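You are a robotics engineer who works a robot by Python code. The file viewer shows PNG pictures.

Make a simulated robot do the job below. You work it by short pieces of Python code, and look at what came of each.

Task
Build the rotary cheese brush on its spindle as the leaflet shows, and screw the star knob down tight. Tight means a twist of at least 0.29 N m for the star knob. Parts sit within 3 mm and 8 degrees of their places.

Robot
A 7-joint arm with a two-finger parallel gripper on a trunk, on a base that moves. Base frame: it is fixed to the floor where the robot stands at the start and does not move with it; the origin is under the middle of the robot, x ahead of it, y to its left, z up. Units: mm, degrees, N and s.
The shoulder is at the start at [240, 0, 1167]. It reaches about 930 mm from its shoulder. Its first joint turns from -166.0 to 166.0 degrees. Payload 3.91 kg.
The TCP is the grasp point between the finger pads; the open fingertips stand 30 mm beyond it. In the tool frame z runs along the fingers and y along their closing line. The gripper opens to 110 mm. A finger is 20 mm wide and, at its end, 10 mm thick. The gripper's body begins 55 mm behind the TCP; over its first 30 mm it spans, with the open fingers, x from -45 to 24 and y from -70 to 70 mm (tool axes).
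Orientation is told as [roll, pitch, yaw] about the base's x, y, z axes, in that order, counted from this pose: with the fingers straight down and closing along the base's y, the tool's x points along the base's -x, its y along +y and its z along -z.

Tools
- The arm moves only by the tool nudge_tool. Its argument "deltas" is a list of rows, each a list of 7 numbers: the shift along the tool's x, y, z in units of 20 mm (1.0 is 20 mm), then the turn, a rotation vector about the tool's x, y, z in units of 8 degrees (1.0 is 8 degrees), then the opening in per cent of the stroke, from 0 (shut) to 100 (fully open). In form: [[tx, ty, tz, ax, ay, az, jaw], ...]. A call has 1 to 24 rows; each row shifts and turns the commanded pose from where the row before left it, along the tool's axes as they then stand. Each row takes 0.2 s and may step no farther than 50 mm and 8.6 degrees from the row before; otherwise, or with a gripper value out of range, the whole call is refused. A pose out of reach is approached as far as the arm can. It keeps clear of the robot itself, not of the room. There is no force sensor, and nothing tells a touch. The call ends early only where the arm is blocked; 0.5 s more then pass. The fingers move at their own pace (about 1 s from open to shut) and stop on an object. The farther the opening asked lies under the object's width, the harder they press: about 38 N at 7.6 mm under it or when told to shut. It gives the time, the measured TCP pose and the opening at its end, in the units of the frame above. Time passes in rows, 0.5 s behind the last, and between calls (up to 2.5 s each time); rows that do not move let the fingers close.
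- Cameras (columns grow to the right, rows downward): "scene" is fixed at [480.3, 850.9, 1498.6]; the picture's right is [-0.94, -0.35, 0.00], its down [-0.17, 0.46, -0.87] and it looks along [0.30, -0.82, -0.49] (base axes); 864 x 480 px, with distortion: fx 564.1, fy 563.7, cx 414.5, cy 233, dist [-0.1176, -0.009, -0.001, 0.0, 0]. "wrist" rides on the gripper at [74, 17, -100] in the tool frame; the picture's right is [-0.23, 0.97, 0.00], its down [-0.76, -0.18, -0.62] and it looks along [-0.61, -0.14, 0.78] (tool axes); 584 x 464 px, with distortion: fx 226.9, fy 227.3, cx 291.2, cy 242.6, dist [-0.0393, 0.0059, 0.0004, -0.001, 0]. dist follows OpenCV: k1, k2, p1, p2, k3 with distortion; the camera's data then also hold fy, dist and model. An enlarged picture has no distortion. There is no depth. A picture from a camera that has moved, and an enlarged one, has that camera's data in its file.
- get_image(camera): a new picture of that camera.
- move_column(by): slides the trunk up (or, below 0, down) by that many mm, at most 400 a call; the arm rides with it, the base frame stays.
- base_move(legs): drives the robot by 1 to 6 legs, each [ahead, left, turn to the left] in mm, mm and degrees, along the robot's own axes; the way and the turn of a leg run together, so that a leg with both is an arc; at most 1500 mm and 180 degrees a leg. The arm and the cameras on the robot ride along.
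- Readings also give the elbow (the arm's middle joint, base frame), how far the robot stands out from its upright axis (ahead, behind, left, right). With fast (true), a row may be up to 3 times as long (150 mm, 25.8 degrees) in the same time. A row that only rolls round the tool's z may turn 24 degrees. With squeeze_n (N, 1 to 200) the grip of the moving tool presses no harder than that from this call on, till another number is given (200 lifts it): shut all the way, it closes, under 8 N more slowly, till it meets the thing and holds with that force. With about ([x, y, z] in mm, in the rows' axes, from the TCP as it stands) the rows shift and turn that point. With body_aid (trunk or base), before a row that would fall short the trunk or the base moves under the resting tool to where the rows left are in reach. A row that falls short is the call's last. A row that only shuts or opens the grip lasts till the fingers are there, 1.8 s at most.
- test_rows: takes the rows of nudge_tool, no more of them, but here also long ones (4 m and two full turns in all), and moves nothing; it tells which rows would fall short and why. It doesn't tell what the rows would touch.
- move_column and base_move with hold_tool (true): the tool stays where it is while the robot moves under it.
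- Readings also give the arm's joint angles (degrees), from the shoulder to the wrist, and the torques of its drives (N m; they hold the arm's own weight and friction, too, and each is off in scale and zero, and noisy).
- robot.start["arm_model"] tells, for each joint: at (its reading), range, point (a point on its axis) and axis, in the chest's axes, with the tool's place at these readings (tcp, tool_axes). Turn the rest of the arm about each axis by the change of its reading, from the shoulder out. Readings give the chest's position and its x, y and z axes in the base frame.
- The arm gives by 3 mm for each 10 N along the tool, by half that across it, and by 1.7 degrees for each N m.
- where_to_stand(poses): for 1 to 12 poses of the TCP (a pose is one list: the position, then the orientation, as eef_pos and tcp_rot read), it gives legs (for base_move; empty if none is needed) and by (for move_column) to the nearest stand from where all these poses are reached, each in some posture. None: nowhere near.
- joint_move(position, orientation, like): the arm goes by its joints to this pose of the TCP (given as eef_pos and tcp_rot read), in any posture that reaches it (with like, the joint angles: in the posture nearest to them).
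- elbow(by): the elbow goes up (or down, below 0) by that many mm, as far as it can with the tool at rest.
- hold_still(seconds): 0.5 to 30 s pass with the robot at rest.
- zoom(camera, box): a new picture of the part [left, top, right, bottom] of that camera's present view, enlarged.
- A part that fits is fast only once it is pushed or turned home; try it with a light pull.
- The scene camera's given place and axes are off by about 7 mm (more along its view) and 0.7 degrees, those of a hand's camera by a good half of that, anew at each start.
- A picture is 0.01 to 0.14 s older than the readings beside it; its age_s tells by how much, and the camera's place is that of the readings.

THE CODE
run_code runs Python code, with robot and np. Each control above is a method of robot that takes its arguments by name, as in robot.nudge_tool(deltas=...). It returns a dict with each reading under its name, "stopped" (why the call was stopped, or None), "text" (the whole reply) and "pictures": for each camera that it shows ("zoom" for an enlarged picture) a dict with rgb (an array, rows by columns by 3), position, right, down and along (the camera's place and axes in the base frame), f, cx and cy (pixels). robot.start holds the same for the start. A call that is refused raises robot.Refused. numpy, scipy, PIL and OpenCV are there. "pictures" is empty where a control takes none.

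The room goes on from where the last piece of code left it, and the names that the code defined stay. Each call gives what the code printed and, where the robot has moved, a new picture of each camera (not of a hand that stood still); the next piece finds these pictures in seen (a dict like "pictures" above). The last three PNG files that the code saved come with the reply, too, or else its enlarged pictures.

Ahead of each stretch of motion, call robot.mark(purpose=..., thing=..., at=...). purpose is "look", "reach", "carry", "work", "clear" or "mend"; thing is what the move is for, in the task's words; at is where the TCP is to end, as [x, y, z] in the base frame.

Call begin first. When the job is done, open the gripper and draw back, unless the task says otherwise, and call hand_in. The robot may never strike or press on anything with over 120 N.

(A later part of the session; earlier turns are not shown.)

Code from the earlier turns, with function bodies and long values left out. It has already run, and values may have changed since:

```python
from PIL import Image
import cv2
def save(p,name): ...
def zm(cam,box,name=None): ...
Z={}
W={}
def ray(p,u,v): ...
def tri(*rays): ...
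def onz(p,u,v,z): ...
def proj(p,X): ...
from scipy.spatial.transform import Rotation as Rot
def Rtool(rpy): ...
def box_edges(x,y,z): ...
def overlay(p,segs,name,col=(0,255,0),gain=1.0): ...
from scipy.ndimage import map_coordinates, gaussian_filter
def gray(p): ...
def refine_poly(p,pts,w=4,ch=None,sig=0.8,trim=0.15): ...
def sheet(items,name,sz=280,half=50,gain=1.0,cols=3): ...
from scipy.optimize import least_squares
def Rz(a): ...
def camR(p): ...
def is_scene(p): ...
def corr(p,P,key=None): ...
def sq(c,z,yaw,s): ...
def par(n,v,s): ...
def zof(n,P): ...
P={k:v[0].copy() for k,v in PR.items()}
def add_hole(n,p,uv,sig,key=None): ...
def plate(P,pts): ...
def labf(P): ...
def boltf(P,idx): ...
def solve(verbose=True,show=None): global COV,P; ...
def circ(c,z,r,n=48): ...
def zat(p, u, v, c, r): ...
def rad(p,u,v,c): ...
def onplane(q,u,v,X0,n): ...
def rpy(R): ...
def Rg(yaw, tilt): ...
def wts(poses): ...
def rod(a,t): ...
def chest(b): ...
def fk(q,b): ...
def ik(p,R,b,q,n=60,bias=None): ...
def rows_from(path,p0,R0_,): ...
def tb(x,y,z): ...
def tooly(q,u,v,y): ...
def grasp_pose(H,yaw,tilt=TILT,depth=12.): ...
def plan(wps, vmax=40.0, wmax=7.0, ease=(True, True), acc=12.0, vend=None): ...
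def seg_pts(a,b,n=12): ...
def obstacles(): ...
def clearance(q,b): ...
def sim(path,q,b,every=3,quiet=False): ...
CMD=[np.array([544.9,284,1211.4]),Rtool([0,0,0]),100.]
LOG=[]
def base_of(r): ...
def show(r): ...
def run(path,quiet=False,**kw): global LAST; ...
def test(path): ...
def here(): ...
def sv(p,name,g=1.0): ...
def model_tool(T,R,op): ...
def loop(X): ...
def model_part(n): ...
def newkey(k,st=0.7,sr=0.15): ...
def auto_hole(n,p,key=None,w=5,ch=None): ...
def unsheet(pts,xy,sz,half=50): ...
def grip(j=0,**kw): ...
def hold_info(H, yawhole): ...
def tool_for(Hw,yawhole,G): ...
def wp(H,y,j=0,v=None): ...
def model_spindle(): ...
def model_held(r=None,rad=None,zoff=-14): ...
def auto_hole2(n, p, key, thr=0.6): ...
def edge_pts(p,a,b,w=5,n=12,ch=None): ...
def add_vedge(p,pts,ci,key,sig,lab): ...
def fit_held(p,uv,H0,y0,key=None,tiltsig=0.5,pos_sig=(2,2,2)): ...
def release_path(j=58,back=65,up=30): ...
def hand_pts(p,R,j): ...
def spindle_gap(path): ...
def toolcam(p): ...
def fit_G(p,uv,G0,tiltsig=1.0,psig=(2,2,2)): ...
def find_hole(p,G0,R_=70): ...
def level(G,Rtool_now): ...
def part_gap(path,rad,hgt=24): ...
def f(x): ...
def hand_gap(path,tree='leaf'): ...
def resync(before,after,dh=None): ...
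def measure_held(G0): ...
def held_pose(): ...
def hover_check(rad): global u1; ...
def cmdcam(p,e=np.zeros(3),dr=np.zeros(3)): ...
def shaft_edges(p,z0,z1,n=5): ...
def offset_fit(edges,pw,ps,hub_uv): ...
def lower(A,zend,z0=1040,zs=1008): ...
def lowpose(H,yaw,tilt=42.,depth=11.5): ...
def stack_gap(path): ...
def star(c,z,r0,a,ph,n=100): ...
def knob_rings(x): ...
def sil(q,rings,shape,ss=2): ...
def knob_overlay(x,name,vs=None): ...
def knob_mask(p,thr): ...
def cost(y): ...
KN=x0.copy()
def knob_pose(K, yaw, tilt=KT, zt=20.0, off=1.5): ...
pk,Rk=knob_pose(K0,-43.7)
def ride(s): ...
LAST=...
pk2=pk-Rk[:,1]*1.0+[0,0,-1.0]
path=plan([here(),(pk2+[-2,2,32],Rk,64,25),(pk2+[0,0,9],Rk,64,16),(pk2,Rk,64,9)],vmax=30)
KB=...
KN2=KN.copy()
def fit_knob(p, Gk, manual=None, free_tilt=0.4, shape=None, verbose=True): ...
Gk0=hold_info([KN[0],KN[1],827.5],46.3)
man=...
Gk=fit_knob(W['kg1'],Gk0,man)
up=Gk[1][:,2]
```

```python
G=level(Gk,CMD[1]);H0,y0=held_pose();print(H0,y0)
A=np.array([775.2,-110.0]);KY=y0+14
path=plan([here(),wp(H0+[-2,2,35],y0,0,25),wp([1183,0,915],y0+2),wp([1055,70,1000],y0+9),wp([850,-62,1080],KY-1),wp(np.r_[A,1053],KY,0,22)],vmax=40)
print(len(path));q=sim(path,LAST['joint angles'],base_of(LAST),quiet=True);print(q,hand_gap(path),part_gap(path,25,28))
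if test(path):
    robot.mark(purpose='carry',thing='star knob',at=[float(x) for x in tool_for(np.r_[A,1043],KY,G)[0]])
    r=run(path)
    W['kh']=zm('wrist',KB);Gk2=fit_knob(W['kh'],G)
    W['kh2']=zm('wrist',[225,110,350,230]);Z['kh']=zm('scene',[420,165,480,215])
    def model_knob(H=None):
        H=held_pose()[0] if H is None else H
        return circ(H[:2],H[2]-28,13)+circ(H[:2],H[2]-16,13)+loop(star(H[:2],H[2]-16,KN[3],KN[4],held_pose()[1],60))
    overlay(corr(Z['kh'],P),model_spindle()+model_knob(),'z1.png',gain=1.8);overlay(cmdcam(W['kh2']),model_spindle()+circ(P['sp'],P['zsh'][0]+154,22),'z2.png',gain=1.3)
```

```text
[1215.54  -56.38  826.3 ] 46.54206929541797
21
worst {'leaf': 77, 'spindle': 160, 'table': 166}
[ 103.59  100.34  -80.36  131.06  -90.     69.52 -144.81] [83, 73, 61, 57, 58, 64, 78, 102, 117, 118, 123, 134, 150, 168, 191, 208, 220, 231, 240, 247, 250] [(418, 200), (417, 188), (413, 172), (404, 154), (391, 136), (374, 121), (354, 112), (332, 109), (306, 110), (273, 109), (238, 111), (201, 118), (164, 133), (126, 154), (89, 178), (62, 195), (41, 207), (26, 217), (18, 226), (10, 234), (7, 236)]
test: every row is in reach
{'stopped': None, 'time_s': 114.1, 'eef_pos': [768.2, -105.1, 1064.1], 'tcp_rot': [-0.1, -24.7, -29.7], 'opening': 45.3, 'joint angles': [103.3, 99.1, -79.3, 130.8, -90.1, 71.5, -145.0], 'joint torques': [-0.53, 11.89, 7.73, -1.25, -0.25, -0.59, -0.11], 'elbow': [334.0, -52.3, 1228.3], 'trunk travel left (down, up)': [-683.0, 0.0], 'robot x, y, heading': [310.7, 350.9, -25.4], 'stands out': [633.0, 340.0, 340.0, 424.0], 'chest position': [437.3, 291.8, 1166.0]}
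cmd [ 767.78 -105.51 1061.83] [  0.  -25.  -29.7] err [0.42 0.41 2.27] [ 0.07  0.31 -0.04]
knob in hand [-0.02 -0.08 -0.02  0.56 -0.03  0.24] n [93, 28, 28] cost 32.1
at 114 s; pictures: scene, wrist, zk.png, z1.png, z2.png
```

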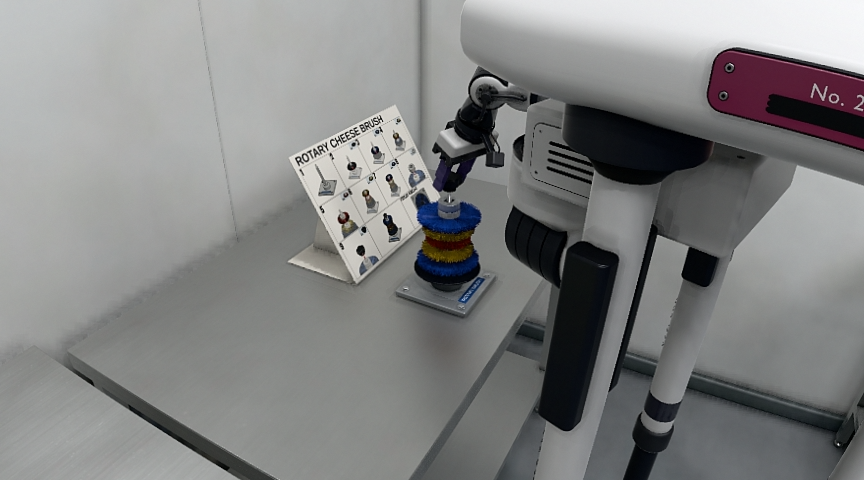

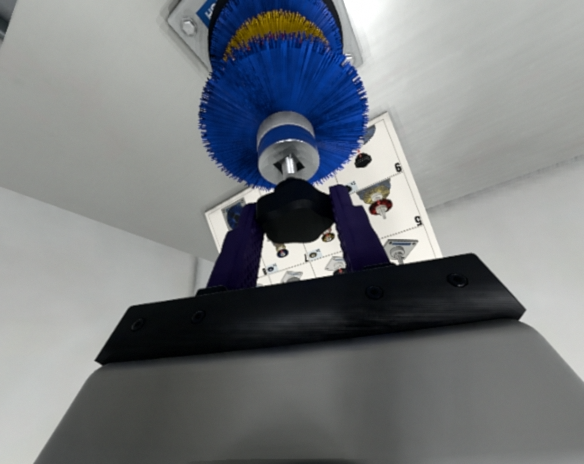

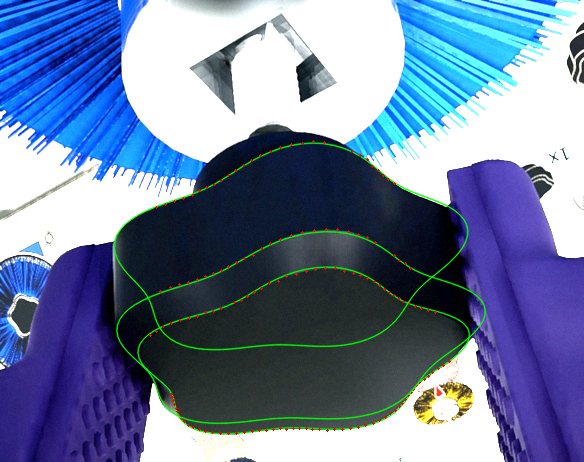

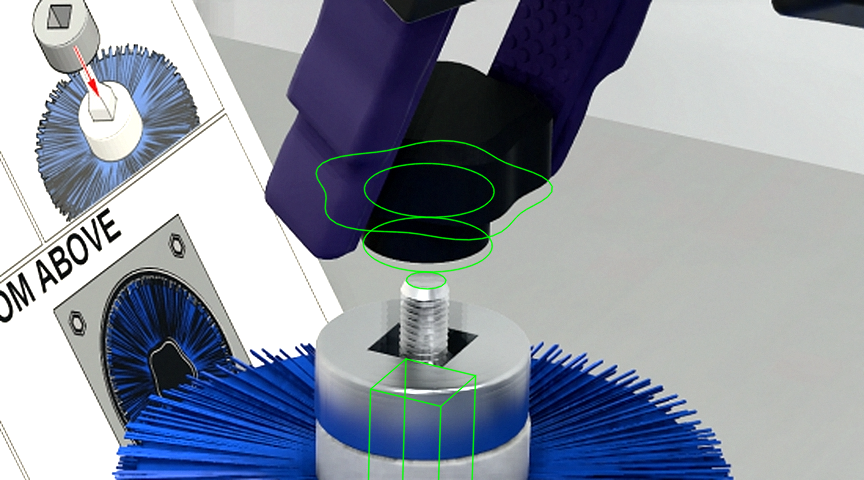

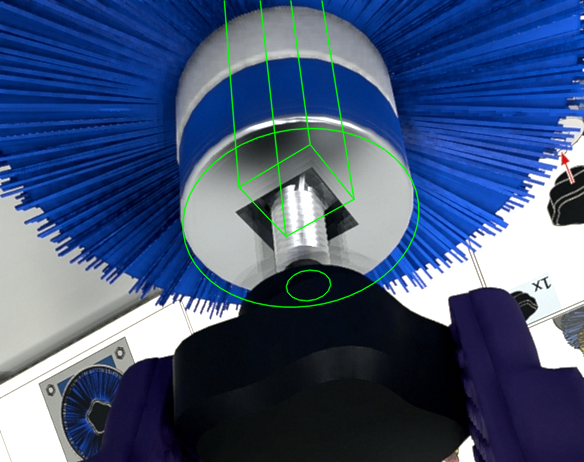

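```python
H,_=held_pose();qs=corr(Z['kh'],P);rd=np.array(LAST['eef_pos'])-CMD[0]
studc=tri(ray(qs,425,281),(np.r_[P['sp'],1017.],np.array([0,0,1.])))[0];print('stud radial in scene',rad(qs,400,320,P['sp']),rad(qs,449.5,320,P['sp']))
def res(x):
    e=x[:3];q=cmdcam(W['kh2'],e,x[3:6]);Hh=H+e
    r=[(rad(q,273,225,P['sp'])-rad(q,327,222,P['sp']))/0.4]
    r+=[(rad(q,180,200,P['sp'])-rad(q,410,190,P['sp']))/1.0]
    g=proj(q,sq(P['sp']+x[6:8],1003.05,-9.2,16.94));uv=np.array([(308,167),(359,224),(236,210)])
    for u in uv: r+=list((g[np.linalg.norm(g-u-[0,10],axis=1).argmin()]-u)/1.5)
    r+=[(rad(qs,489.5,235,Hh[:2])-13)/0.25,(zat(qs,427,263,Hh[:2],13)-(Hh[2]-28))/0.4]
    return np.r_[r,(e-rd)/1.0,x[3:6]/0.2,x[6:8]/0.35]
s=least_squares(res,np.r_[rd,np.zeros(5)]);print(s.x,s.fun);EK=s.x[:3];print('knob minus stud',(H+EK)[:2]-P['sp'],'bottom z',H[2]+EK[2]-28)
```

```text
stud radial in scene 4.974515964921977 5.073337982618227
[ 0.55  0.01  2.1  -0.07 -0.01 -0.04 -0.24 -0.09] [-0.78  0.73  2.2  -0.39 -0.36 -0.08 -1.41  0.98  0.01 -0.76  0.13 -0.41 -0.18 -0.34 -0.07 -0.22 -0.68 -0.26]
knob minus stud [0.42 0.03] bottom z 1027.0957057300197
at 114 s; pictures: none, as the robot has not moved
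```

```python
A=A-[0.4,0.0]
ZK=1013+28-2.1
r=run(plan([here(),wp(np.r_[A,1046],KY,0,6),wp(np.r_[A,ZK],KY,0,3)]))
def knob_look(name='z1.png'):
    Z['kh']=zm('scene',[428,178,472,215]);q=corr(Z['kh'],P)
    segs=[]
    for z in (1003,1006,1009,1012,1015):
        c=circ(P['sp'],z,13,48);segs+=[s for s in c if (s[0][:2]-P['sp'])@(q['position'][:2]-P['sp'])>0.97*13*np.linalg.norm(q['position'][:2]-P['sp'])]
    overlay(q,segs,name,gain=1.8);return q
q=knob_look();W['kh']=zm('wrist',KB);Gk2=fit_knob(W['kh'],G)
```

```text
{'stopped': None, 'time_s': 115.2, 'eef_pos': [767.1, -106.6, 1050.0], 'tcp_rot': [-0.1, -24.9, -29.8], 'opening': 45.3, 'joint angles': [103.5, 98.1, -81.3, 131.4, -92.2, 70.5, -144.6], 'joint torques': [-0.32, 11.71, 7.76, -1.1, -0.24, -0.62, -0.05], 'elbow': [330.7, -47.9, 1226.3], 'trunk travel left (down, up)': [-683.0, 0.0], 'robot x, y, heading': [310.7, 350.9, -25.4], 'stands out': [633.0, 340.0, 340.0, 425.0], 'chest position': [437.2, 291.8, 1166.0]}
cmd [ 767.38 -105.51 1047.73] [ -0.  -25.  -29.7] err [-0.28 -1.09  2.27] [-0.03  0.13 -0.14]
knob in hand [ 0.   -0.08 -0.02  0.34 -0.01  0.1 ] n [88, 27, 28] cost 24.2
at 115 s; pictures: scene, wrist, z1.png, zk.png
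```

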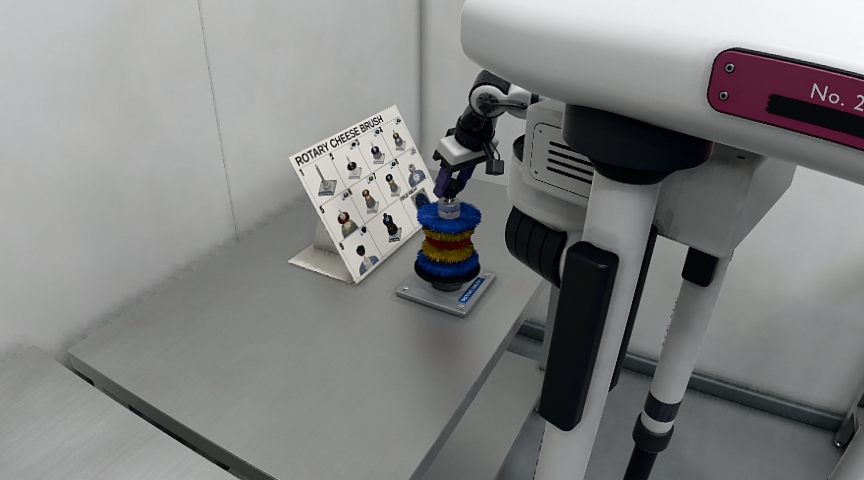

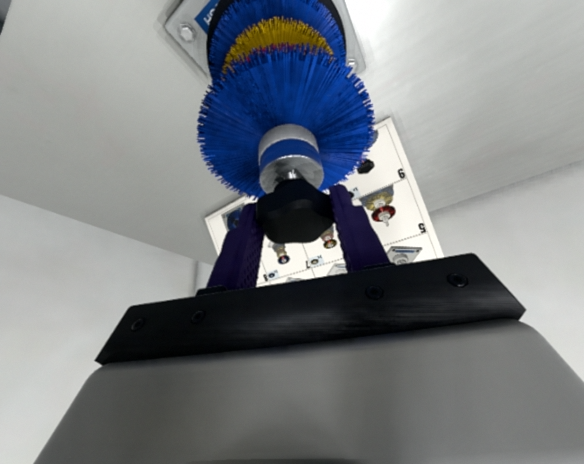

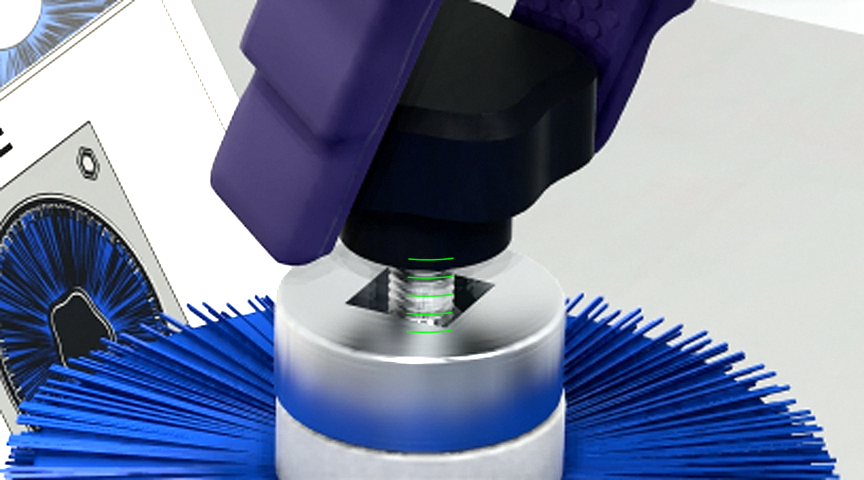

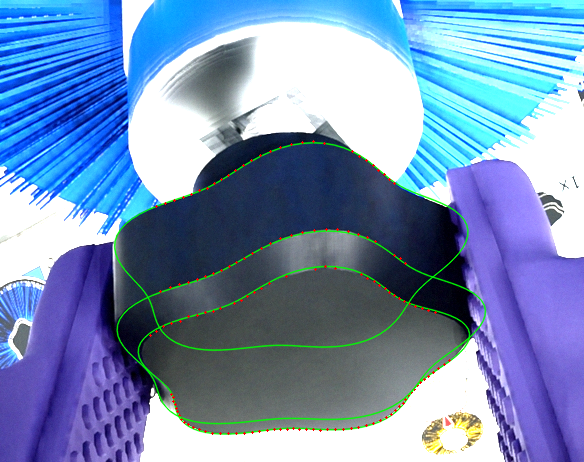

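```python
def knob_z(q):
    # height of the stem's lower rim, seen from the scene camera
    g=gaussian_filter(gray(q),1.0);out=[]
    v=q['position'][:2]-P['sp'];a0=np.arctan2(v[1],v[0])
    for da in np.radians([-40,-30,-20,-10,0,10,20,30,40]):
        zs=np.arange(999,1019,0.05);X=np.c_[np.tile(P['sp']+13*np.array([np.cos(a0+da),np.sin(a0+da)]),(len(zs),1)),zs]
        uv=proj(q,X);val=map_coordinates(g,[uv[:,1],uv[:,0]],order=1);k=np.nonzero(val>28)[0]
        out.append(zs[k.max()] if len(k) else np.nan)
    return np.array(out)
print(knob_z(q))
ZK-=3
r=run(plan([here(),wp(np.r_[A,ZK],KY,0,2)]))
q=knob_look();print(knob_z(q));W['kh']=zm('wrist',KB);Gk2=fit_knob(W['kh'],G)
```

```text
[1013.55 1013.5  1013.45 1013.1  1013.3  1013.1  1013.35 1013.35 1013.3 ]
{'stopped': None, 'time_s': 116.4, 'eef_pos': [766.6, -105.2, 1047.8], 'tcp_rot': [-0.1, -25.0, -29.8], 'opening': 45.3, 'joint angles': [103.5, 97.9, -81.7, 131.5, -92.7, 70.2, -144.5], 'joint torques': [1.83, 11.63, 5.5, -1.14, -0.21, 0.51, -0.17], 'elbow': [329.8, -52.0, 1220.4], 'trunk travel left (down, up)': [-683.0, 0.0], 'robot x, y, heading': [310.7, 350.9, -25.4], 'stands out': [633.0, 340.0, 340.0, 424.0], 'chest position': [437.3, 291.9, 1166.1]}
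cmd [ 767.38 -105.51 1044.73] [ -0.  -25.  -29.7] err [-0.78  0.31  3.07] [-0.08  0.04 -0.14]
[1010.   1005.55 1010.   1009.25 1010.05 1010.1  1009.95 1005.8  1007.2 ]
knob in hand [ 0.02 -0.08 -0.1   0.24  0.06  0.16] n [86, 29, 29] cost 26.8
at 116 s; pictures: scene, wrist, z1.png, zk.png
```

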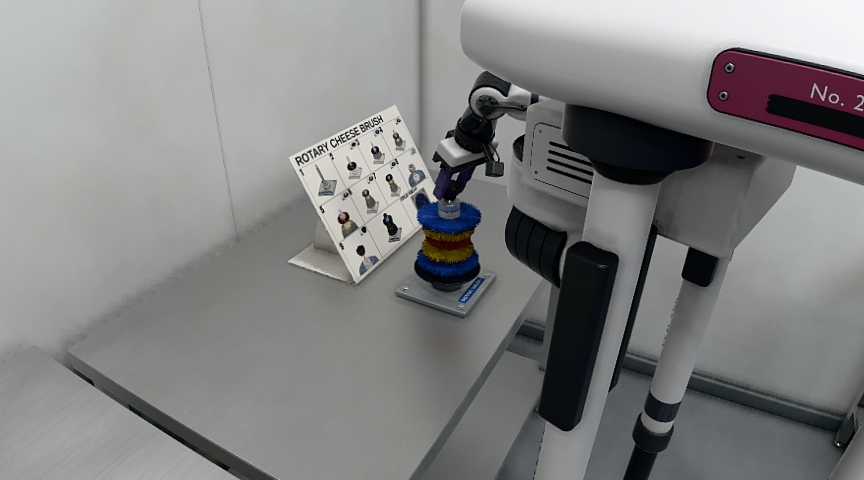

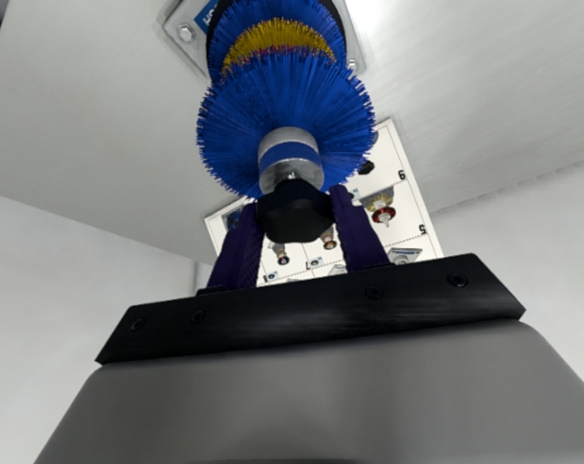

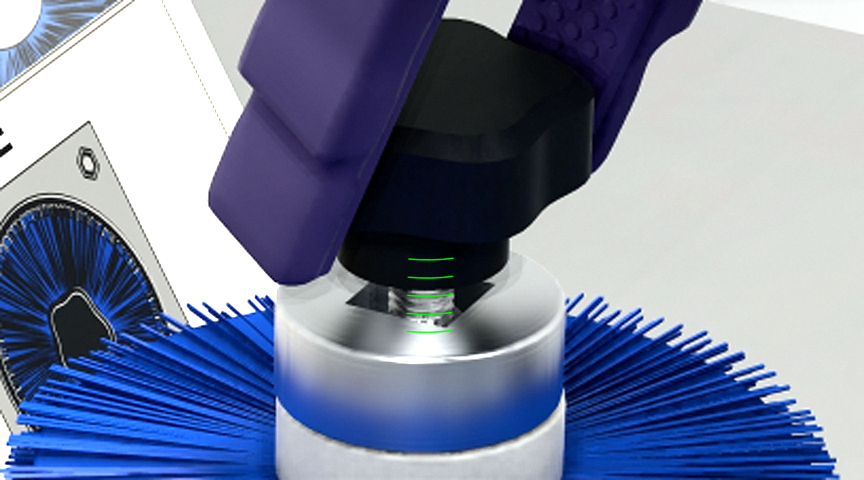

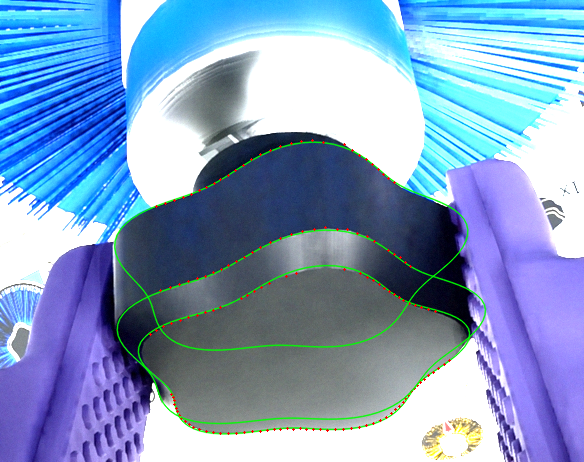

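```python
def wrench(r,ref,pt=None):
    q=r['joint angles'];x,R,pts,axs=fk(q,base_of(r));pt=x+R@np.array([0,0,20.]) if pt is None else pt
    J=np.vstack([np.cross(axs,(pt-pts)/1000).T,axs.T]);dt=np.array(r['joint torques'])-np.array(ref)
    sg=np.array([.35,.35,.35,.3,.15,.15,.04]);A_=np.vstack([-J.T/sg[:,None],np.diag([1/30]*3+[1/0.3,1/0.3,1/1.])])
    w=np.linalg.lstsq(A_,np.r_[dt/sg,np.zeros(6)],rcond=None)[0];return w,dt
ref=np.mean([LOG[-3][2]['joint torques'],LOG[-2][2]['joint torques']],0)
print(wrench(LAST,ref))
x,R,pts,axs=fk(LAST['joint angles'],base_of(LAST));print(axs[6],R[:,2])
print(LAST['text'])
```

```text
(array([ 5.43,  0.89,  3.98,  0.02,  0.26, -0.15]), array([ 2.25, -0.17, -2.25,  0.04,  0.04,  1.11, -0.09]))
[ 0.37 -0.21 -0.91] [ 0.37 -0.21 -0.91]
time_s: 116.4
eef_pos: [766.6, -105.2, 1047.8]
tcp_rot: [-0.1, -25.0, -29.8]
opening: 45.3
joint angles: [103.5, 97.9, -81.7, 131.5, -92.7, 70.2, -144.5]
joint torques: [1.83, 11.63, 5.5, -1.14, -0.21, 0.51, -0.17]
elbow: [329.8, -52.0, 1220.4]
joints allow a turn about the tool's z of: [320.0, -20.0]
trunk travel left (down, up): [-683.0, 0.0]
robot x, y, heading: [310.7, 350.9, -25.4]
stands out: [633.0, 340.0, 340.0, 424.0]
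chest position: [437.3, 291.9, 1166.1]
chest axes: [[0.9035, -0.4286, 0.0], [0.4286, 0.9035, -0.0001], [0.0001, 0.0001, 1.0]]
at 116 s; pictures: none, as the robot has not moved
```

```python
A=A+[0.5,0.0]
def turn_path(total,dz,step=8.3):
    H,y=held_pose();n=int(np.ceil(total/step))+1
    w=np.ones(n);w[0]=0.5;w[-1]=0.5;s=np.cumsum(w)/w.sum()
    return [wp(np.r_[H[:2]+(A-H[:2])*min(1,(i+1)/3),H[2]-dz*u],y-total*u,0) for i,u in enumerate(s)]
path=turn_path(160,0.9)
q_=sim(path,LAST['joint angles'],base_of(LAST),every=5)
full=turn_path(310,1.5);test(full)
if test(path):
    robot.mark(purpose='work',thing='star knob',at=[float(x) for x in path[-1][0]])
    r=run(path)
    q=knob_look();print(knob_z(q));W['kh']=zm('wrist',KB);Gk2=fit_knob(W['kh'],G)
```

```text
0 True [ 767.88 -105.   1044.71] q [ 103.02   98.56  -82.29  132.42  -94.63   70.48 -138.93] elb [ 334.23  -51.06 1224.42] {'leaf': 381, 'spindle': 163, 'table': 366}
5 True [ 773.08 -101.61 1044.48] q [  93.23  105.59  -85.18  132.79 -100.48   82.58  -89.16] elb [ 392.71  -71.47 1265.75] {'leaf': 354, 'spindle': 163, 'table': 366}
10 True [ 778.99 -102.15 1044.26] q [ 81.61 108.73 -89.36 124.09 -93.14  96.3  -49.9 ] elb [ 461.63  -87.18 1282.13] {'leaf': 315, 'spindle': 163, 'table': 366}
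15 True [ 783.17 -106.36 1044.03] q [ 74.54 108.5  -93.05 111.36 -80.9  104.6  -17.06] elb [ 503.28  -93.9  1278.63] {'leaf': 283, 'spindle': 162, 'table': 366}
20 True [ 783.81 -111.68 1043.83] q [ 73.17 107.5  -95.17 101.25 -69.12 106.37  10.72] elb [ 511.04  -96.65 1271.38] {'leaf': 272, 'spindle': 162, 'table': 366}
worst {'leaf': 272, 'spindle': 162, 'table': 366}
test: every row is in reach
test: every row is in reach
{'stopped': None, 'time_s': 121.0, 'eef_pos': [782.4, -110.7, 1046.3], 'tcp_rot': [0.0, -24.8, 170.0], 'opening': 45.3, 'joint angles': [73.1, 109.5, -97.0, 101.2, -67.5, 104.3, 10.1], 'joint torques': [-0.63, 14.82, 6.3, -2.22, -0.59, -0.02, -0.11], 'elbow': [512.9, -90.8, 1285.8], 'trunk travel left (down, up)': [-683.0, 0.0], 'robot x, y, heading': [310.7, 350.9, -25.4], 'stands out': [768.0, 340.0, 340.0, 390.0], 'chest position': [437.0, 292.6, 1169.5]}
cmd [ 783.81 -111.68 1043.83] [  0.  -25.  170.3] err [-1.41  0.98  2.47] [-0.03 -0.2  -0.3 ]
[1018.95 1018.95 1018.95 1018.95 1018.95 1009.25 1009.3  1005.65 1006.9 ]
knob in hand [ 0.02  0.23  0.05  0.28  0.13 -0.1 ] n [95, 24, 30] cost 24.9
at 121 s; pictures: scene, wrist, z1.png, zk.png
```

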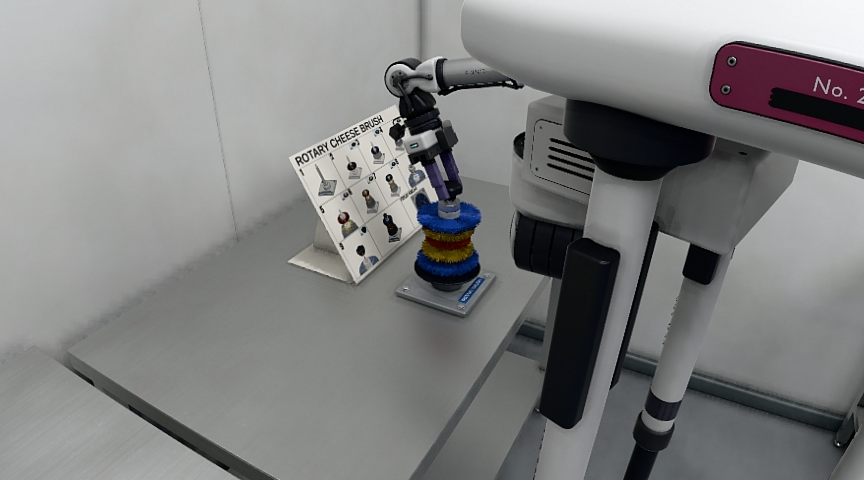

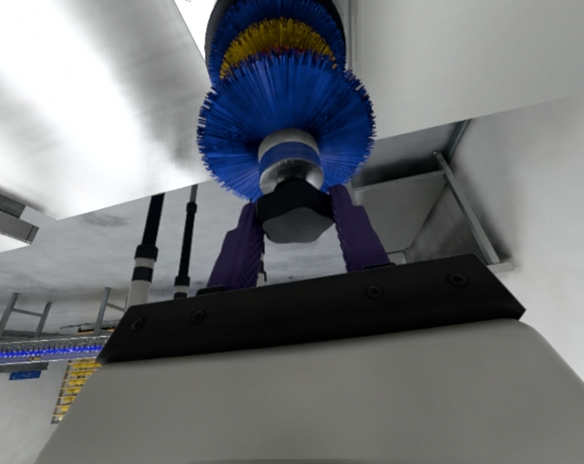

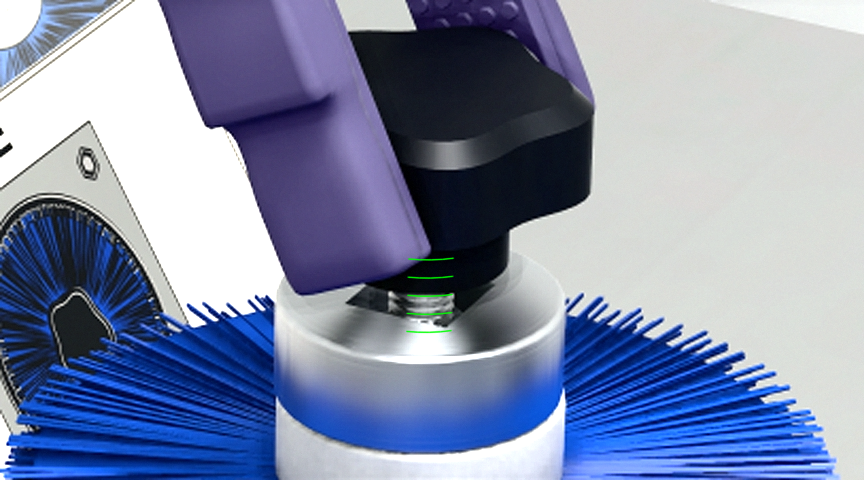

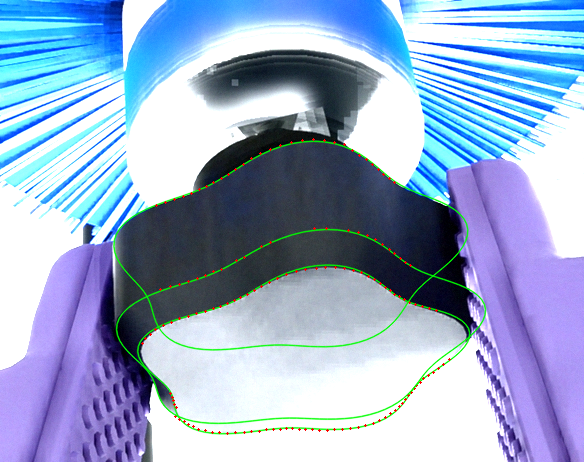

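```python
path=turn_path(146,0.0)
q_=sim(path,LAST['joint angles'],base_of(LAST),every=6)
if test(path):
    r=run(path)
    q=knob_look();print(knob_z(q));W['kh']=zm('wrist',KB);Gk2=fit_knob(W['kh'],G);print(r['text'])
```

```text
0 True [ 783.67 -112.28 1043.83] q [ 72.95 109.25 -97.5  100.29 -66.57 104.02  12.96] elb [ 512.32  -93.12 1283.88] {'leaf': 272, 'spindle': 162, 'table': 366}
6 True [ 779.12 -117.79 1043.83] q [ 78.83 109.31 -98.96  95.84 -52.17  95.73  50.  ] elb [ 477.12  -89.91 1283.42] {'leaf': 294, 'spindle': 162, 'table': 366}
12 True [ 771.97 -118.01 1043.83] q [ 90.44 113.2  -99.8  103.68 -43.29  75.35  87.74] elb [ 413.35  -65.35 1305.85] {'leaf': 339, 'spindle': 162, 'table': 366}
18 True [ 767.31 -113.37 1043.83] q [ 100.04  124.   -102.37  117.43  -40.68   48.58  125.56] elb [ 379.92  -16.84 1364.6 ] {'leaf': 375, 'spindle': 162, 'table': 366}
worst {'leaf': 272, 'spindle': 162, 'table': 366}
test: every row is in reach
{'stopped': None, 'time_s': 125.3, 'eef_pos': [767.1, -112.7, 1046.2], 'tcp_rot': [0.0, -25.1, 24.1], 'opening': 45.3, 'joint angles': [102.3, 110.7, -92.8, 117.5, -55.4, 58.9, 137.0], 'joint torques': [-0.7, 12.47, 6.97, -2.14, 0.32, -0.38, -0.12], 'elbow': [350.3, -35.8, 1296.5], 'trunk travel left (down, up)': [-683.0, 0.0], 'robot x, y, heading': [310.7, 350.9, -25.4], 'stands out': [654.0, 340.0, 340.0, 405.0], 'chest position': [436.7, 292.0, 1167.8]}
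cmd [ 767.31 -113.37 1043.83] [  0.  -25.   24.3] err [-0.21  0.67  2.37] [ 0.04 -0.09 -0.2 ]
[1018.95 1018.95 1018.95 1018.95 1018.95 1018.95 1018.95 1018.95 1018.95]
knob in hand [ 0.04  0.16 -0.12  0.5   0.06  0.2 ] n [94, 30, 29] cost 28.0
time_s: 125.3
eef_pos: [767.1, -112.7, 1046.2]
tcp_rot: [0.0, -25.1, 24.1]
opening: 45.3
joint angles: [102.3, 110.7, -92.8, 117.5, -55.4, 58.9, 137.0]
joint torques: [-0.7, 12.47, 6.97, -2.14, 0.32, -0.38, -0.12]
elbow: [350.3, -35.8, 1296.5]
joints allow a turn about the tool's z of: [10.0, -320.0]
trunk travel left (down, up): [-683.0, 0.0]
robot x, y, heading: [310.7, 350.9, -25.4]
stands out: [654.0, 340.0, 340.0, 405.0]
chest position: [436.7, 292.0, 1167.8]
chest axes: [[0.9035, -0.4287, 0.0], [0.4287, 0.9035, -0.0001], [0.0, 0.0001, 1.0]]
at 125 s; pictures: scene, wrist, z1.png, zk.png
```

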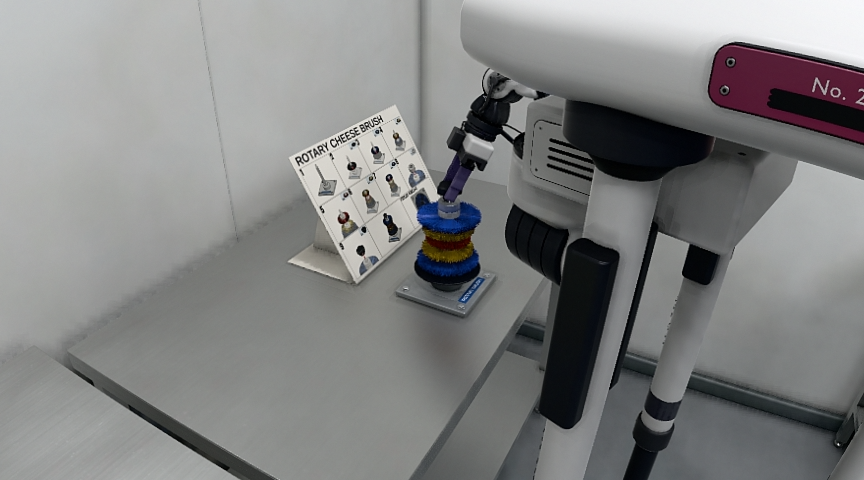

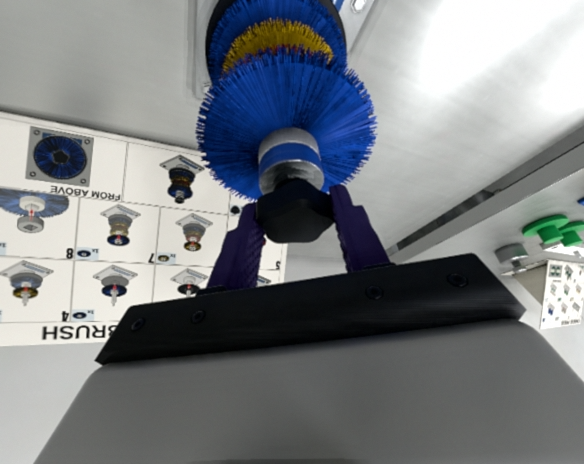

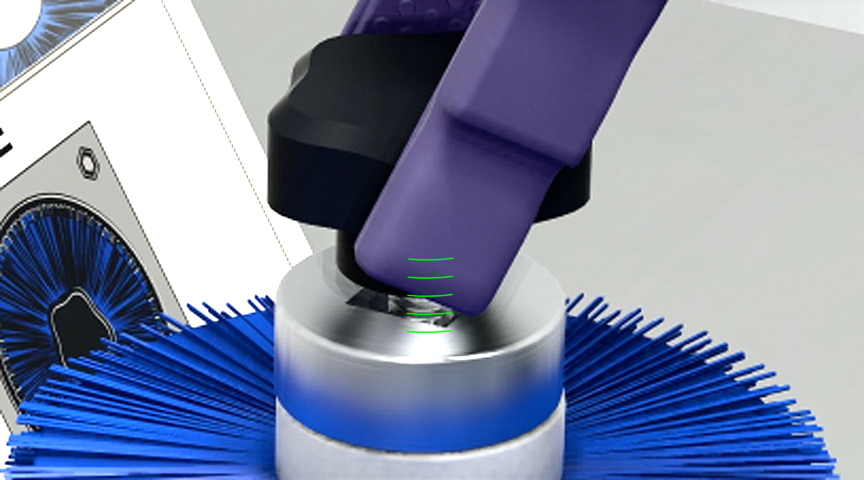

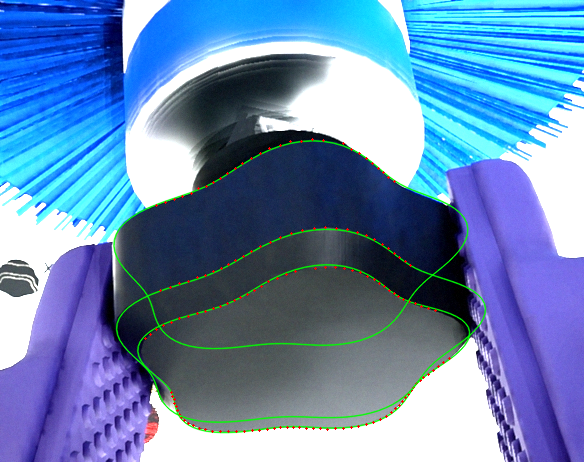

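```python
H,ky=held_pose();print(H,ky)
AX_=np.array([775.3,-110.0]);ZV=1041.0
def vpose(yaw,z=None): return np.r_[AX_,ZV if z is None else z],Rg(yaw,0)
hd=24.3
# straighten while starting to wind back
st=[]
for u in (0.2,0.47,0.76,1.0):
    R=Rg(hd+16*u,25*(1-u));Kp=(1-u)*(CMD[0]+CMD[1]@np.array([0,0,20.]))+u*np.r_[AX_,ZV-20];st.append((Kp-R@np.array([0,0,20.]),R,57))
print(np.round(rows_from(st,CMD[0],CMD[1]),2))
q_=sim(st,LAST['joint angles'],base_of(LAST),every=1)
# J7 falls as the heading rises
h1=hd+16;hstart=h1+(q_[6]+162);print('heading for J7=-162',hstart,'lobe-aligned headings',[round(hd+36*k,1) for k in (7,8,9)])
```

```text
[ 775.3 -110.  1035. ] 114.54206929541792
[[-0.07 -0.02  0.05 -0.15  0.62 -0.37 57.  ]
 [-0.1  -0.02  0.07 -0.15  0.84 -0.52 57.  ]
 [-0.11 -0.01  0.08 -0.1   0.91 -0.57 57.  ]
 [-0.1  -0.    0.06 -0.03  0.75 -0.48 57.  ]]
0 True [ 769.   -113.07 1043.56] q [ 99.3  113.   -93.64 116.49 -56.55  61.78 136.28] elb [ 366.81  -44.06 1306.45] {'leaf': 367, 'spindle': 161, 'table': 368}
1 True [ 771.25 -112.36 1042.96] q [ 95.51 116.03 -94.91 115.63 -58.4   65.24 135.54] elb [ 390.3   -47.59 1323.1 ] {'leaf': 355, 'spindle': 160, 'table': 368}
2 True [ 773.55 -111.22 1042.02] q [ 91.5  119.1  -96.57 115.32 -60.99  68.34 134.96] elb [ 415.07  -48.99 1339.39] {'leaf': 343, 'spindle': 159, 'table': 368}
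3 True [ 775.3 -110.  1041. ] q [ 88.24 121.49 -98.13 115.58 -63.61  70.47 134.72] elb [ 434.9   -48.49 1351.62] {'leaf': 333, 'spindle': 158, 'table': 368}
worst {'leaf': 333, 'spindle': 158, 'table': 368}
heading for J7=-162 337.02361317599576 lobe-aligned headings [276.3, 312.3, 348.3]
at 125 s; pictures: none, as the robot has not moved
```

```python
def roll_path(total,jaw,step=23.5,dz=0):
    # total>0: counter-clockwise seen from above; pure rolls with a soft start and end
    n=int(np.ceil(abs(total)/step+0.9));w=np.ones(n)
    if n>2: w[0]=w[-1]=0.55
    s=np.cumsum(w)/w.sum();return [(CMD[0].copy(),Rz(total*u)@CMD[1],jaw) for u in s]
def clean(rows): return [[0. if abs(v)<1e-7 else v for v in r] for r in rows]
_rf=rows_from
def rows_from(path,p0,R0_): return clean(_rf(path,p0,R0_))
robot.mark(purpose='work',thing='star knob',at=[float(x) for x in vpose(0)[0]])
r=grip(57,quiet=True);print(r['opening'])
q=knob_look('z2.png')
sv_=[CMD[0].copy(),CMD[1]];CMD[0],CMD[1]=st[-1][0],st[-1][1];back=roll_path(272,57);CMD[0],CMD[1]=sv_
path=st+back;print(np.round(rows_from(path,CMD[0],CMD[1]),2)[3:7])
if test(path):
    r=run(path)
    q=knob_look();print(knob_z(q))
    Gv=hold_info(np.r_[AX_,1008.7+28-2.2],ky);W['kv']=zm('wrist',KB);Gv2=fit_knob(W['kv'],Gv)
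    print('knob top in cmd terms',CMD[0]+CMD[1]@Gv2[0]);print(r['text'])
```

```text
62.8
[[-0.1  -0.    0.06 -0.03  0.75 -0.48 57.  ]
 [ 0.    0.    0.    0.    0.   -1.55 57.  ]
 [ 0.    0.    0.    0.    0.   -2.81 57.  ]
 [ 0.    0.    0.    0.    0.   -2.81 57.  ]]
test: every row is in reach
{'stopped': None, 'time_s': 130.1, 'eef_pos': [775.5, -111.2, 1042.1], 'tcp_rot': [-0.1, 0.2, -47.7], 'opening': 62.8, 'joint angles': [88.0, 94.1, -80.5, 115.5, -82.2, 97.0, -129.4], 'joint torques': [-1.34, 13.61, 7.75, -0.76, 0.12, 0.18, -0.08], 'elbow': [419.4, -95.2, 1198.7], 'trunk travel left (down, up)': [-683.0, 0.0], 'robot x, y, heading': [310.7, 350.9, -25.4], 'stands out': [668.0, 340.0, 340.0, 424.0], 'chest position': [436.9, 291.7, 1167.6]}
cmd [ 775.3 -110.  1041. ] [  0.    0.  -47.7] err [ 0.2 -1.2  1.1] [0.08 0.21 0.  ]
[1005.4  1005.55 1008.7  1006.8  1008.75 1008.75 1008.6  1005.4  1007.1 ]
knob in hand [ 0.8  -0.01  0.92  0.01 -0.98 -0.38] n [63, 21, 26] cost 23.9
knob top in cmd terms [ 774.98 -109.27 1035.42]
time_s: 130.1
eef_pos: [775.5, -111.2, 1042.1]
tcp_rot: [-0.1, 0.2, -47.7]
opening: 62.8
joint angles: [88.0, 94.1, -80.5, 115.5, -82.2, 97.0, -129.4]
joint torques: [-1.34, 13.61, 7.75, -0.76, 0.12, 0.18, -0.08]
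elbow: [419.4, -95.2, 1198.7]
joints allow a turn about the tool's z of: [220.0, -40.0]
trunk travel left (down, up): [-683.0, 0.0]
robot x, y, heading: [310.7, 350.9, -25.4]
stands out: [668.0, 340.0, 340.0, 424.0]
chest position: [436.9, 291.7, 1167.6]
chest axes: [[0.9035, -0.4287, -0.0003], [0.4287, 0.9035, 0.0002], [0.0002, -0.0003, 1.0]]
at 130 s; pictures: scene, wrist, z2.png, z1.png, zk.png
```

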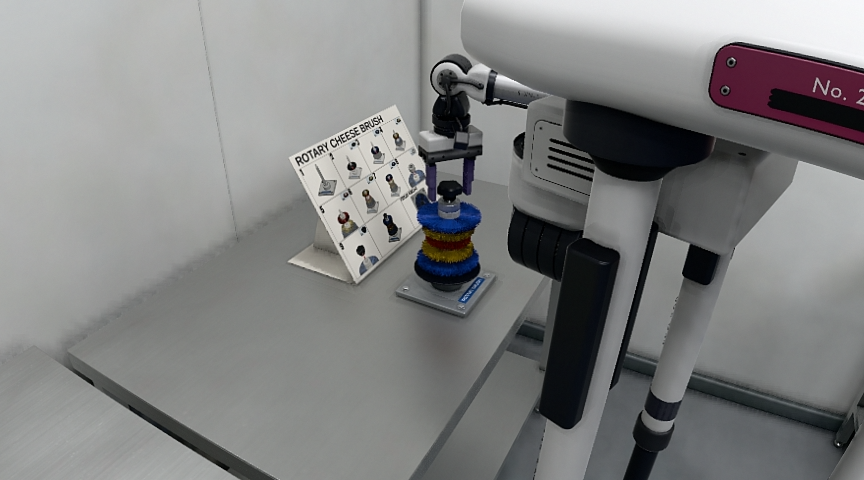

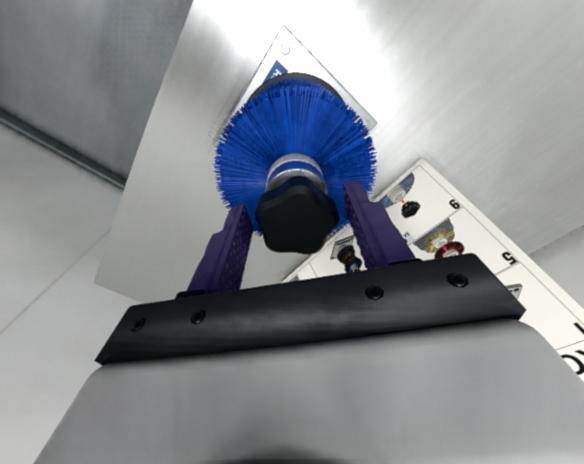

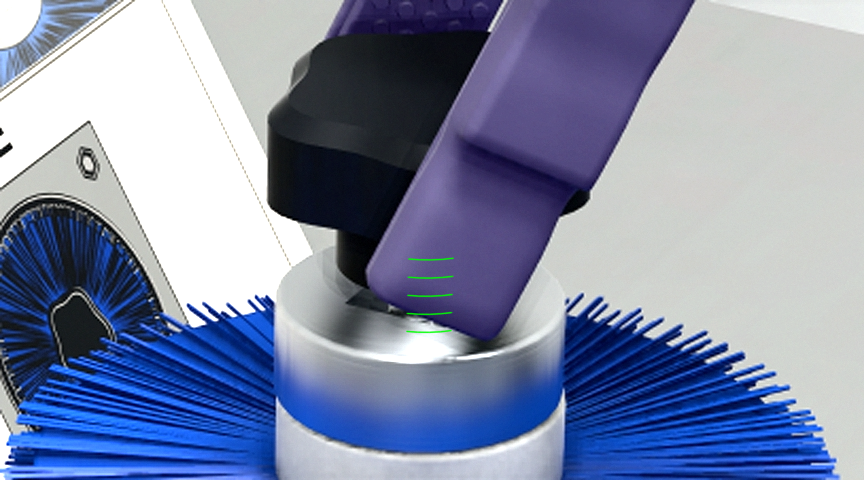

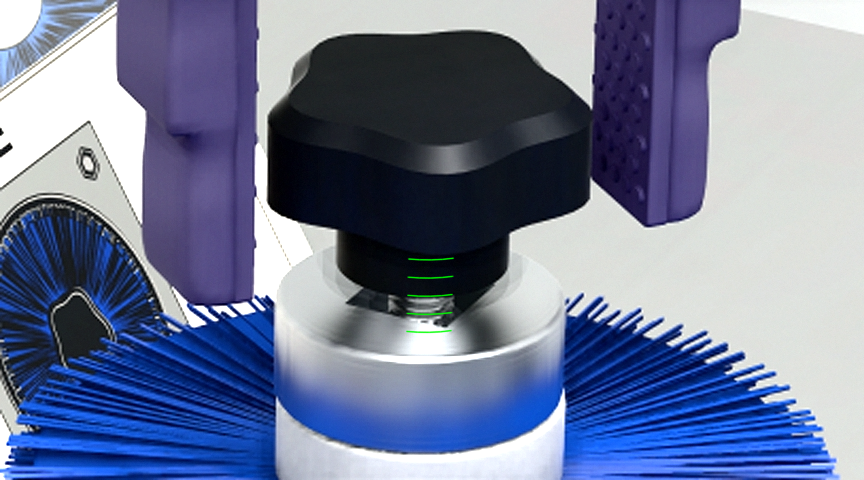

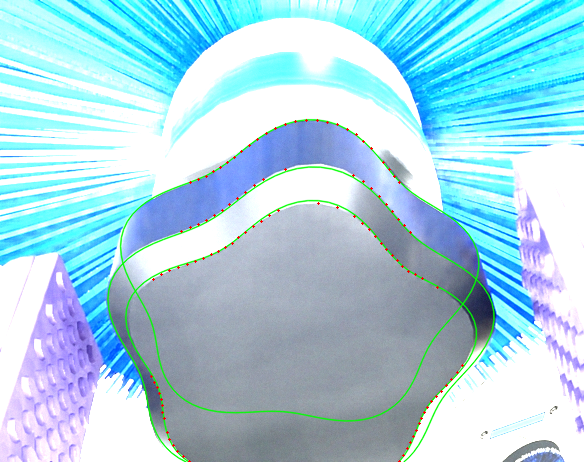

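```python
AX_=np.array([775.1,-109.3])
def stroke_path(total,z,jaw=0):
    sv_=[CMD[0].copy(),CMD[1]];CMD[0]=np.r_[AX_,z];p=roll_path(-total,jaw);CMD[0],CMD[1]=sv_;return p
ZV=1041.2
pre=[(np.r_[AX_,ZV],CMD[1],57),(np.r_[AX_,ZV],CMD[1],0),(np.r_[AX_,ZV-0.6],CMD[1],0)]
for tot in (288,252,216):
    if test(pre+stroke_path(tot,ZV-0.6)): break
print(tot)
```

```text
test: every row is in reach
288
at 130 s; pictures: scene, wrist
```

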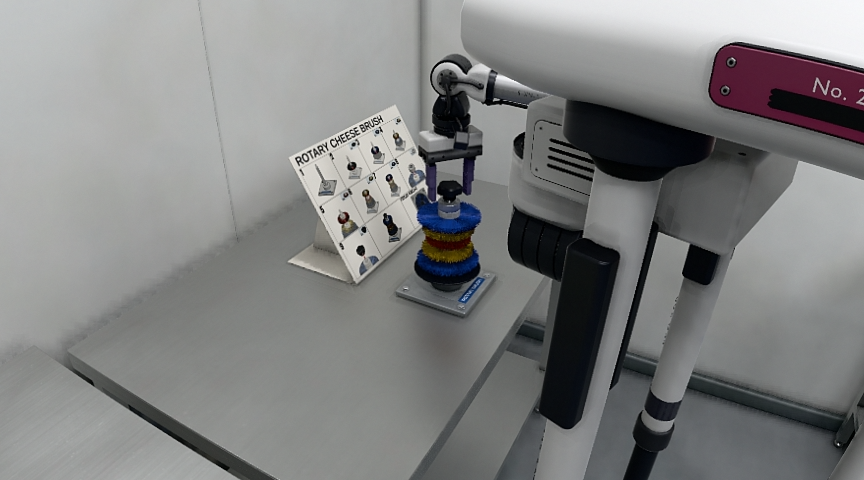

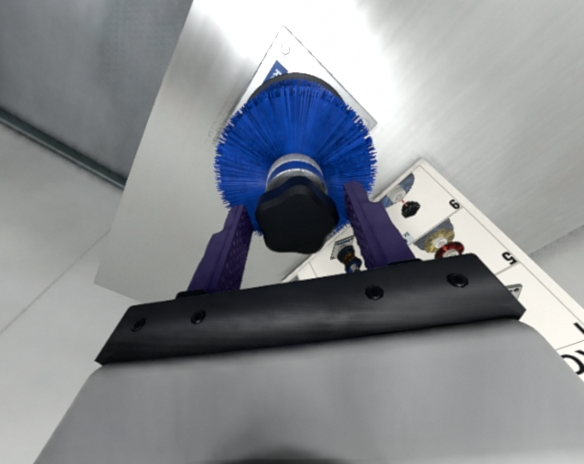

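```python
def stroke(total,jaw,dz,step=23.5,xy=None):
    # total<0 clockwise; the soft first and last rows carry the small shifts
    sg=np.sign(total);mid=abs(total)-16;n=int(np.ceil(mid/step));p0=CMD[0].copy();xy=p0[:2] if xy is None else xy
    p1=np.r_[xy,p0[2]+dz/2];p2=np.r_[xy,p0[2]+dz]
    out=[(p1,Rz(sg*8)@CMD[1],jaw)]+[(p1,Rz(sg*(8+mid*(i+1)/n))@CMD[1],jaw) for i in range(n)]+[(p2,Rz(total)@CMD[1],jaw)]
    return out
r=run([(np.r_[AX_,ZV],CMD[1],57),(np.r_[AX_,ZV],CMD[1],0)])
W['kv0']=zm('wrist',[235,160,360,262]);Gv=fit_knob(W['kv0'],Gv2)
path=stroke(-288,0,-1.2)
if test(path):
    r=run(path);print(r['text'])
    q=knob_look();print(knob_z(q));W['kv']=zm('wrist',[235,160,360,262]);fit_knob(W['kv'],Gv)
```

```text
{'stopped': None, 'time_s': 131.4, 'eef_pos': [774.4, -108.0, 1043.3], 'tcp_rot': [-0.1, 0.2, -47.8], 'opening': 45.2, 'joint angles': [88.0, 94.2, -80.4, 115.6, -82.1, 97.0, -129.1], 'joint torques': [-0.58, 13.76, 7.39, -0.45, 0.12, 0.08, -0.09], 'elbow': [417.2, -93.2, 1199.3], 'trunk travel left (down, up)': [-683.0, 0.0], 'robot x, y, heading': [310.7, 350.9, -25.4], 'stands out': [667.0, 340.0, 340.0, 424.0], 'chest position': [436.7, 291.9, 1167.7]}
cmd [ 775.1 -109.3 1041.2] [  0.    0.  -47.7] err [-0.7  1.3  2.1] [ 0.08  0.21 -0.1 ]
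knob in hand [-1.06  0.24 -0.87  0.04  0.14  0.1 ] n [86, 23, 26] cost 26.7
test: every row is in reach
{'stopped': None, 'time_s': 134.6, 'eef_pos': [774.9, -109.9, 1042.5], 'tcp_rot': [-0.2, 0.1, 24.3], 'opening': 45.2, 'joint angles': [89.5, 109.6, -89.8, 115.7, -72.3, 81.8, 155.4], 'joint torques': [-1.1, 13.25, 7.21, -1.74, -0.04, -0.16, -0.11], 'elbow': [417.7, -71.8, 1287.0], 'trunk travel left (down, up)': [-683.0, 0.0], 'robot x, y, heading': [310.7, 350.9, -25.4], 'stands out': [675.0, 340.0, 340.0, 413.0], 'chest position': [437.8, 293.5, 1166.0]}
cmd [ 775.1 -109.3 1040. ] [ 0.   0.  24.3] err [-0.2 -0.6  2.5] [-0.22  0.01  0.  ]
time_s: 134.6
eef_pos: [774.9, -109.9, 1042.5]
tcp_rot: [-0.2, 0.1, 24.3]
opening: 45.2
joint angles: [89.5, 109.6, -89.8, 115.7, -72.3, 81.8, 155.4]
joint torques: [-1.1, 13.25, 7.21, -1.74, -0.04, -0.16, -0.11]
elbow: [417.7, -71.8, 1287.0]
joints allow a turn about the tool's z of: [10.0, -330.0]
trunk travel left (down, up): [-683.0, 0.0]
robot x, y, heading: [310.7, 350.9, -25.4]
stands out: [675.0, 340.0, 340.0, 413.0]
chest position: [437.8, 293.5, 1166.0]
chest axes: [[0.9035, -0.4286, 0.0001], [0.4286, 0.9035, 0.0], [-0.0001, 0.0, 1.0]]
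[1004.5  1018.95 1018.95 1018.95 1018.95 1018.95 1018.95 1018.95 1018.95]
knob in hand [ 0.11  0.02  0.14  0.06 -0.02  0.32] n [79, 18, 27] cost 21.8
at 135 s; pictures: scene, wrist, z1.png, zk.png
```

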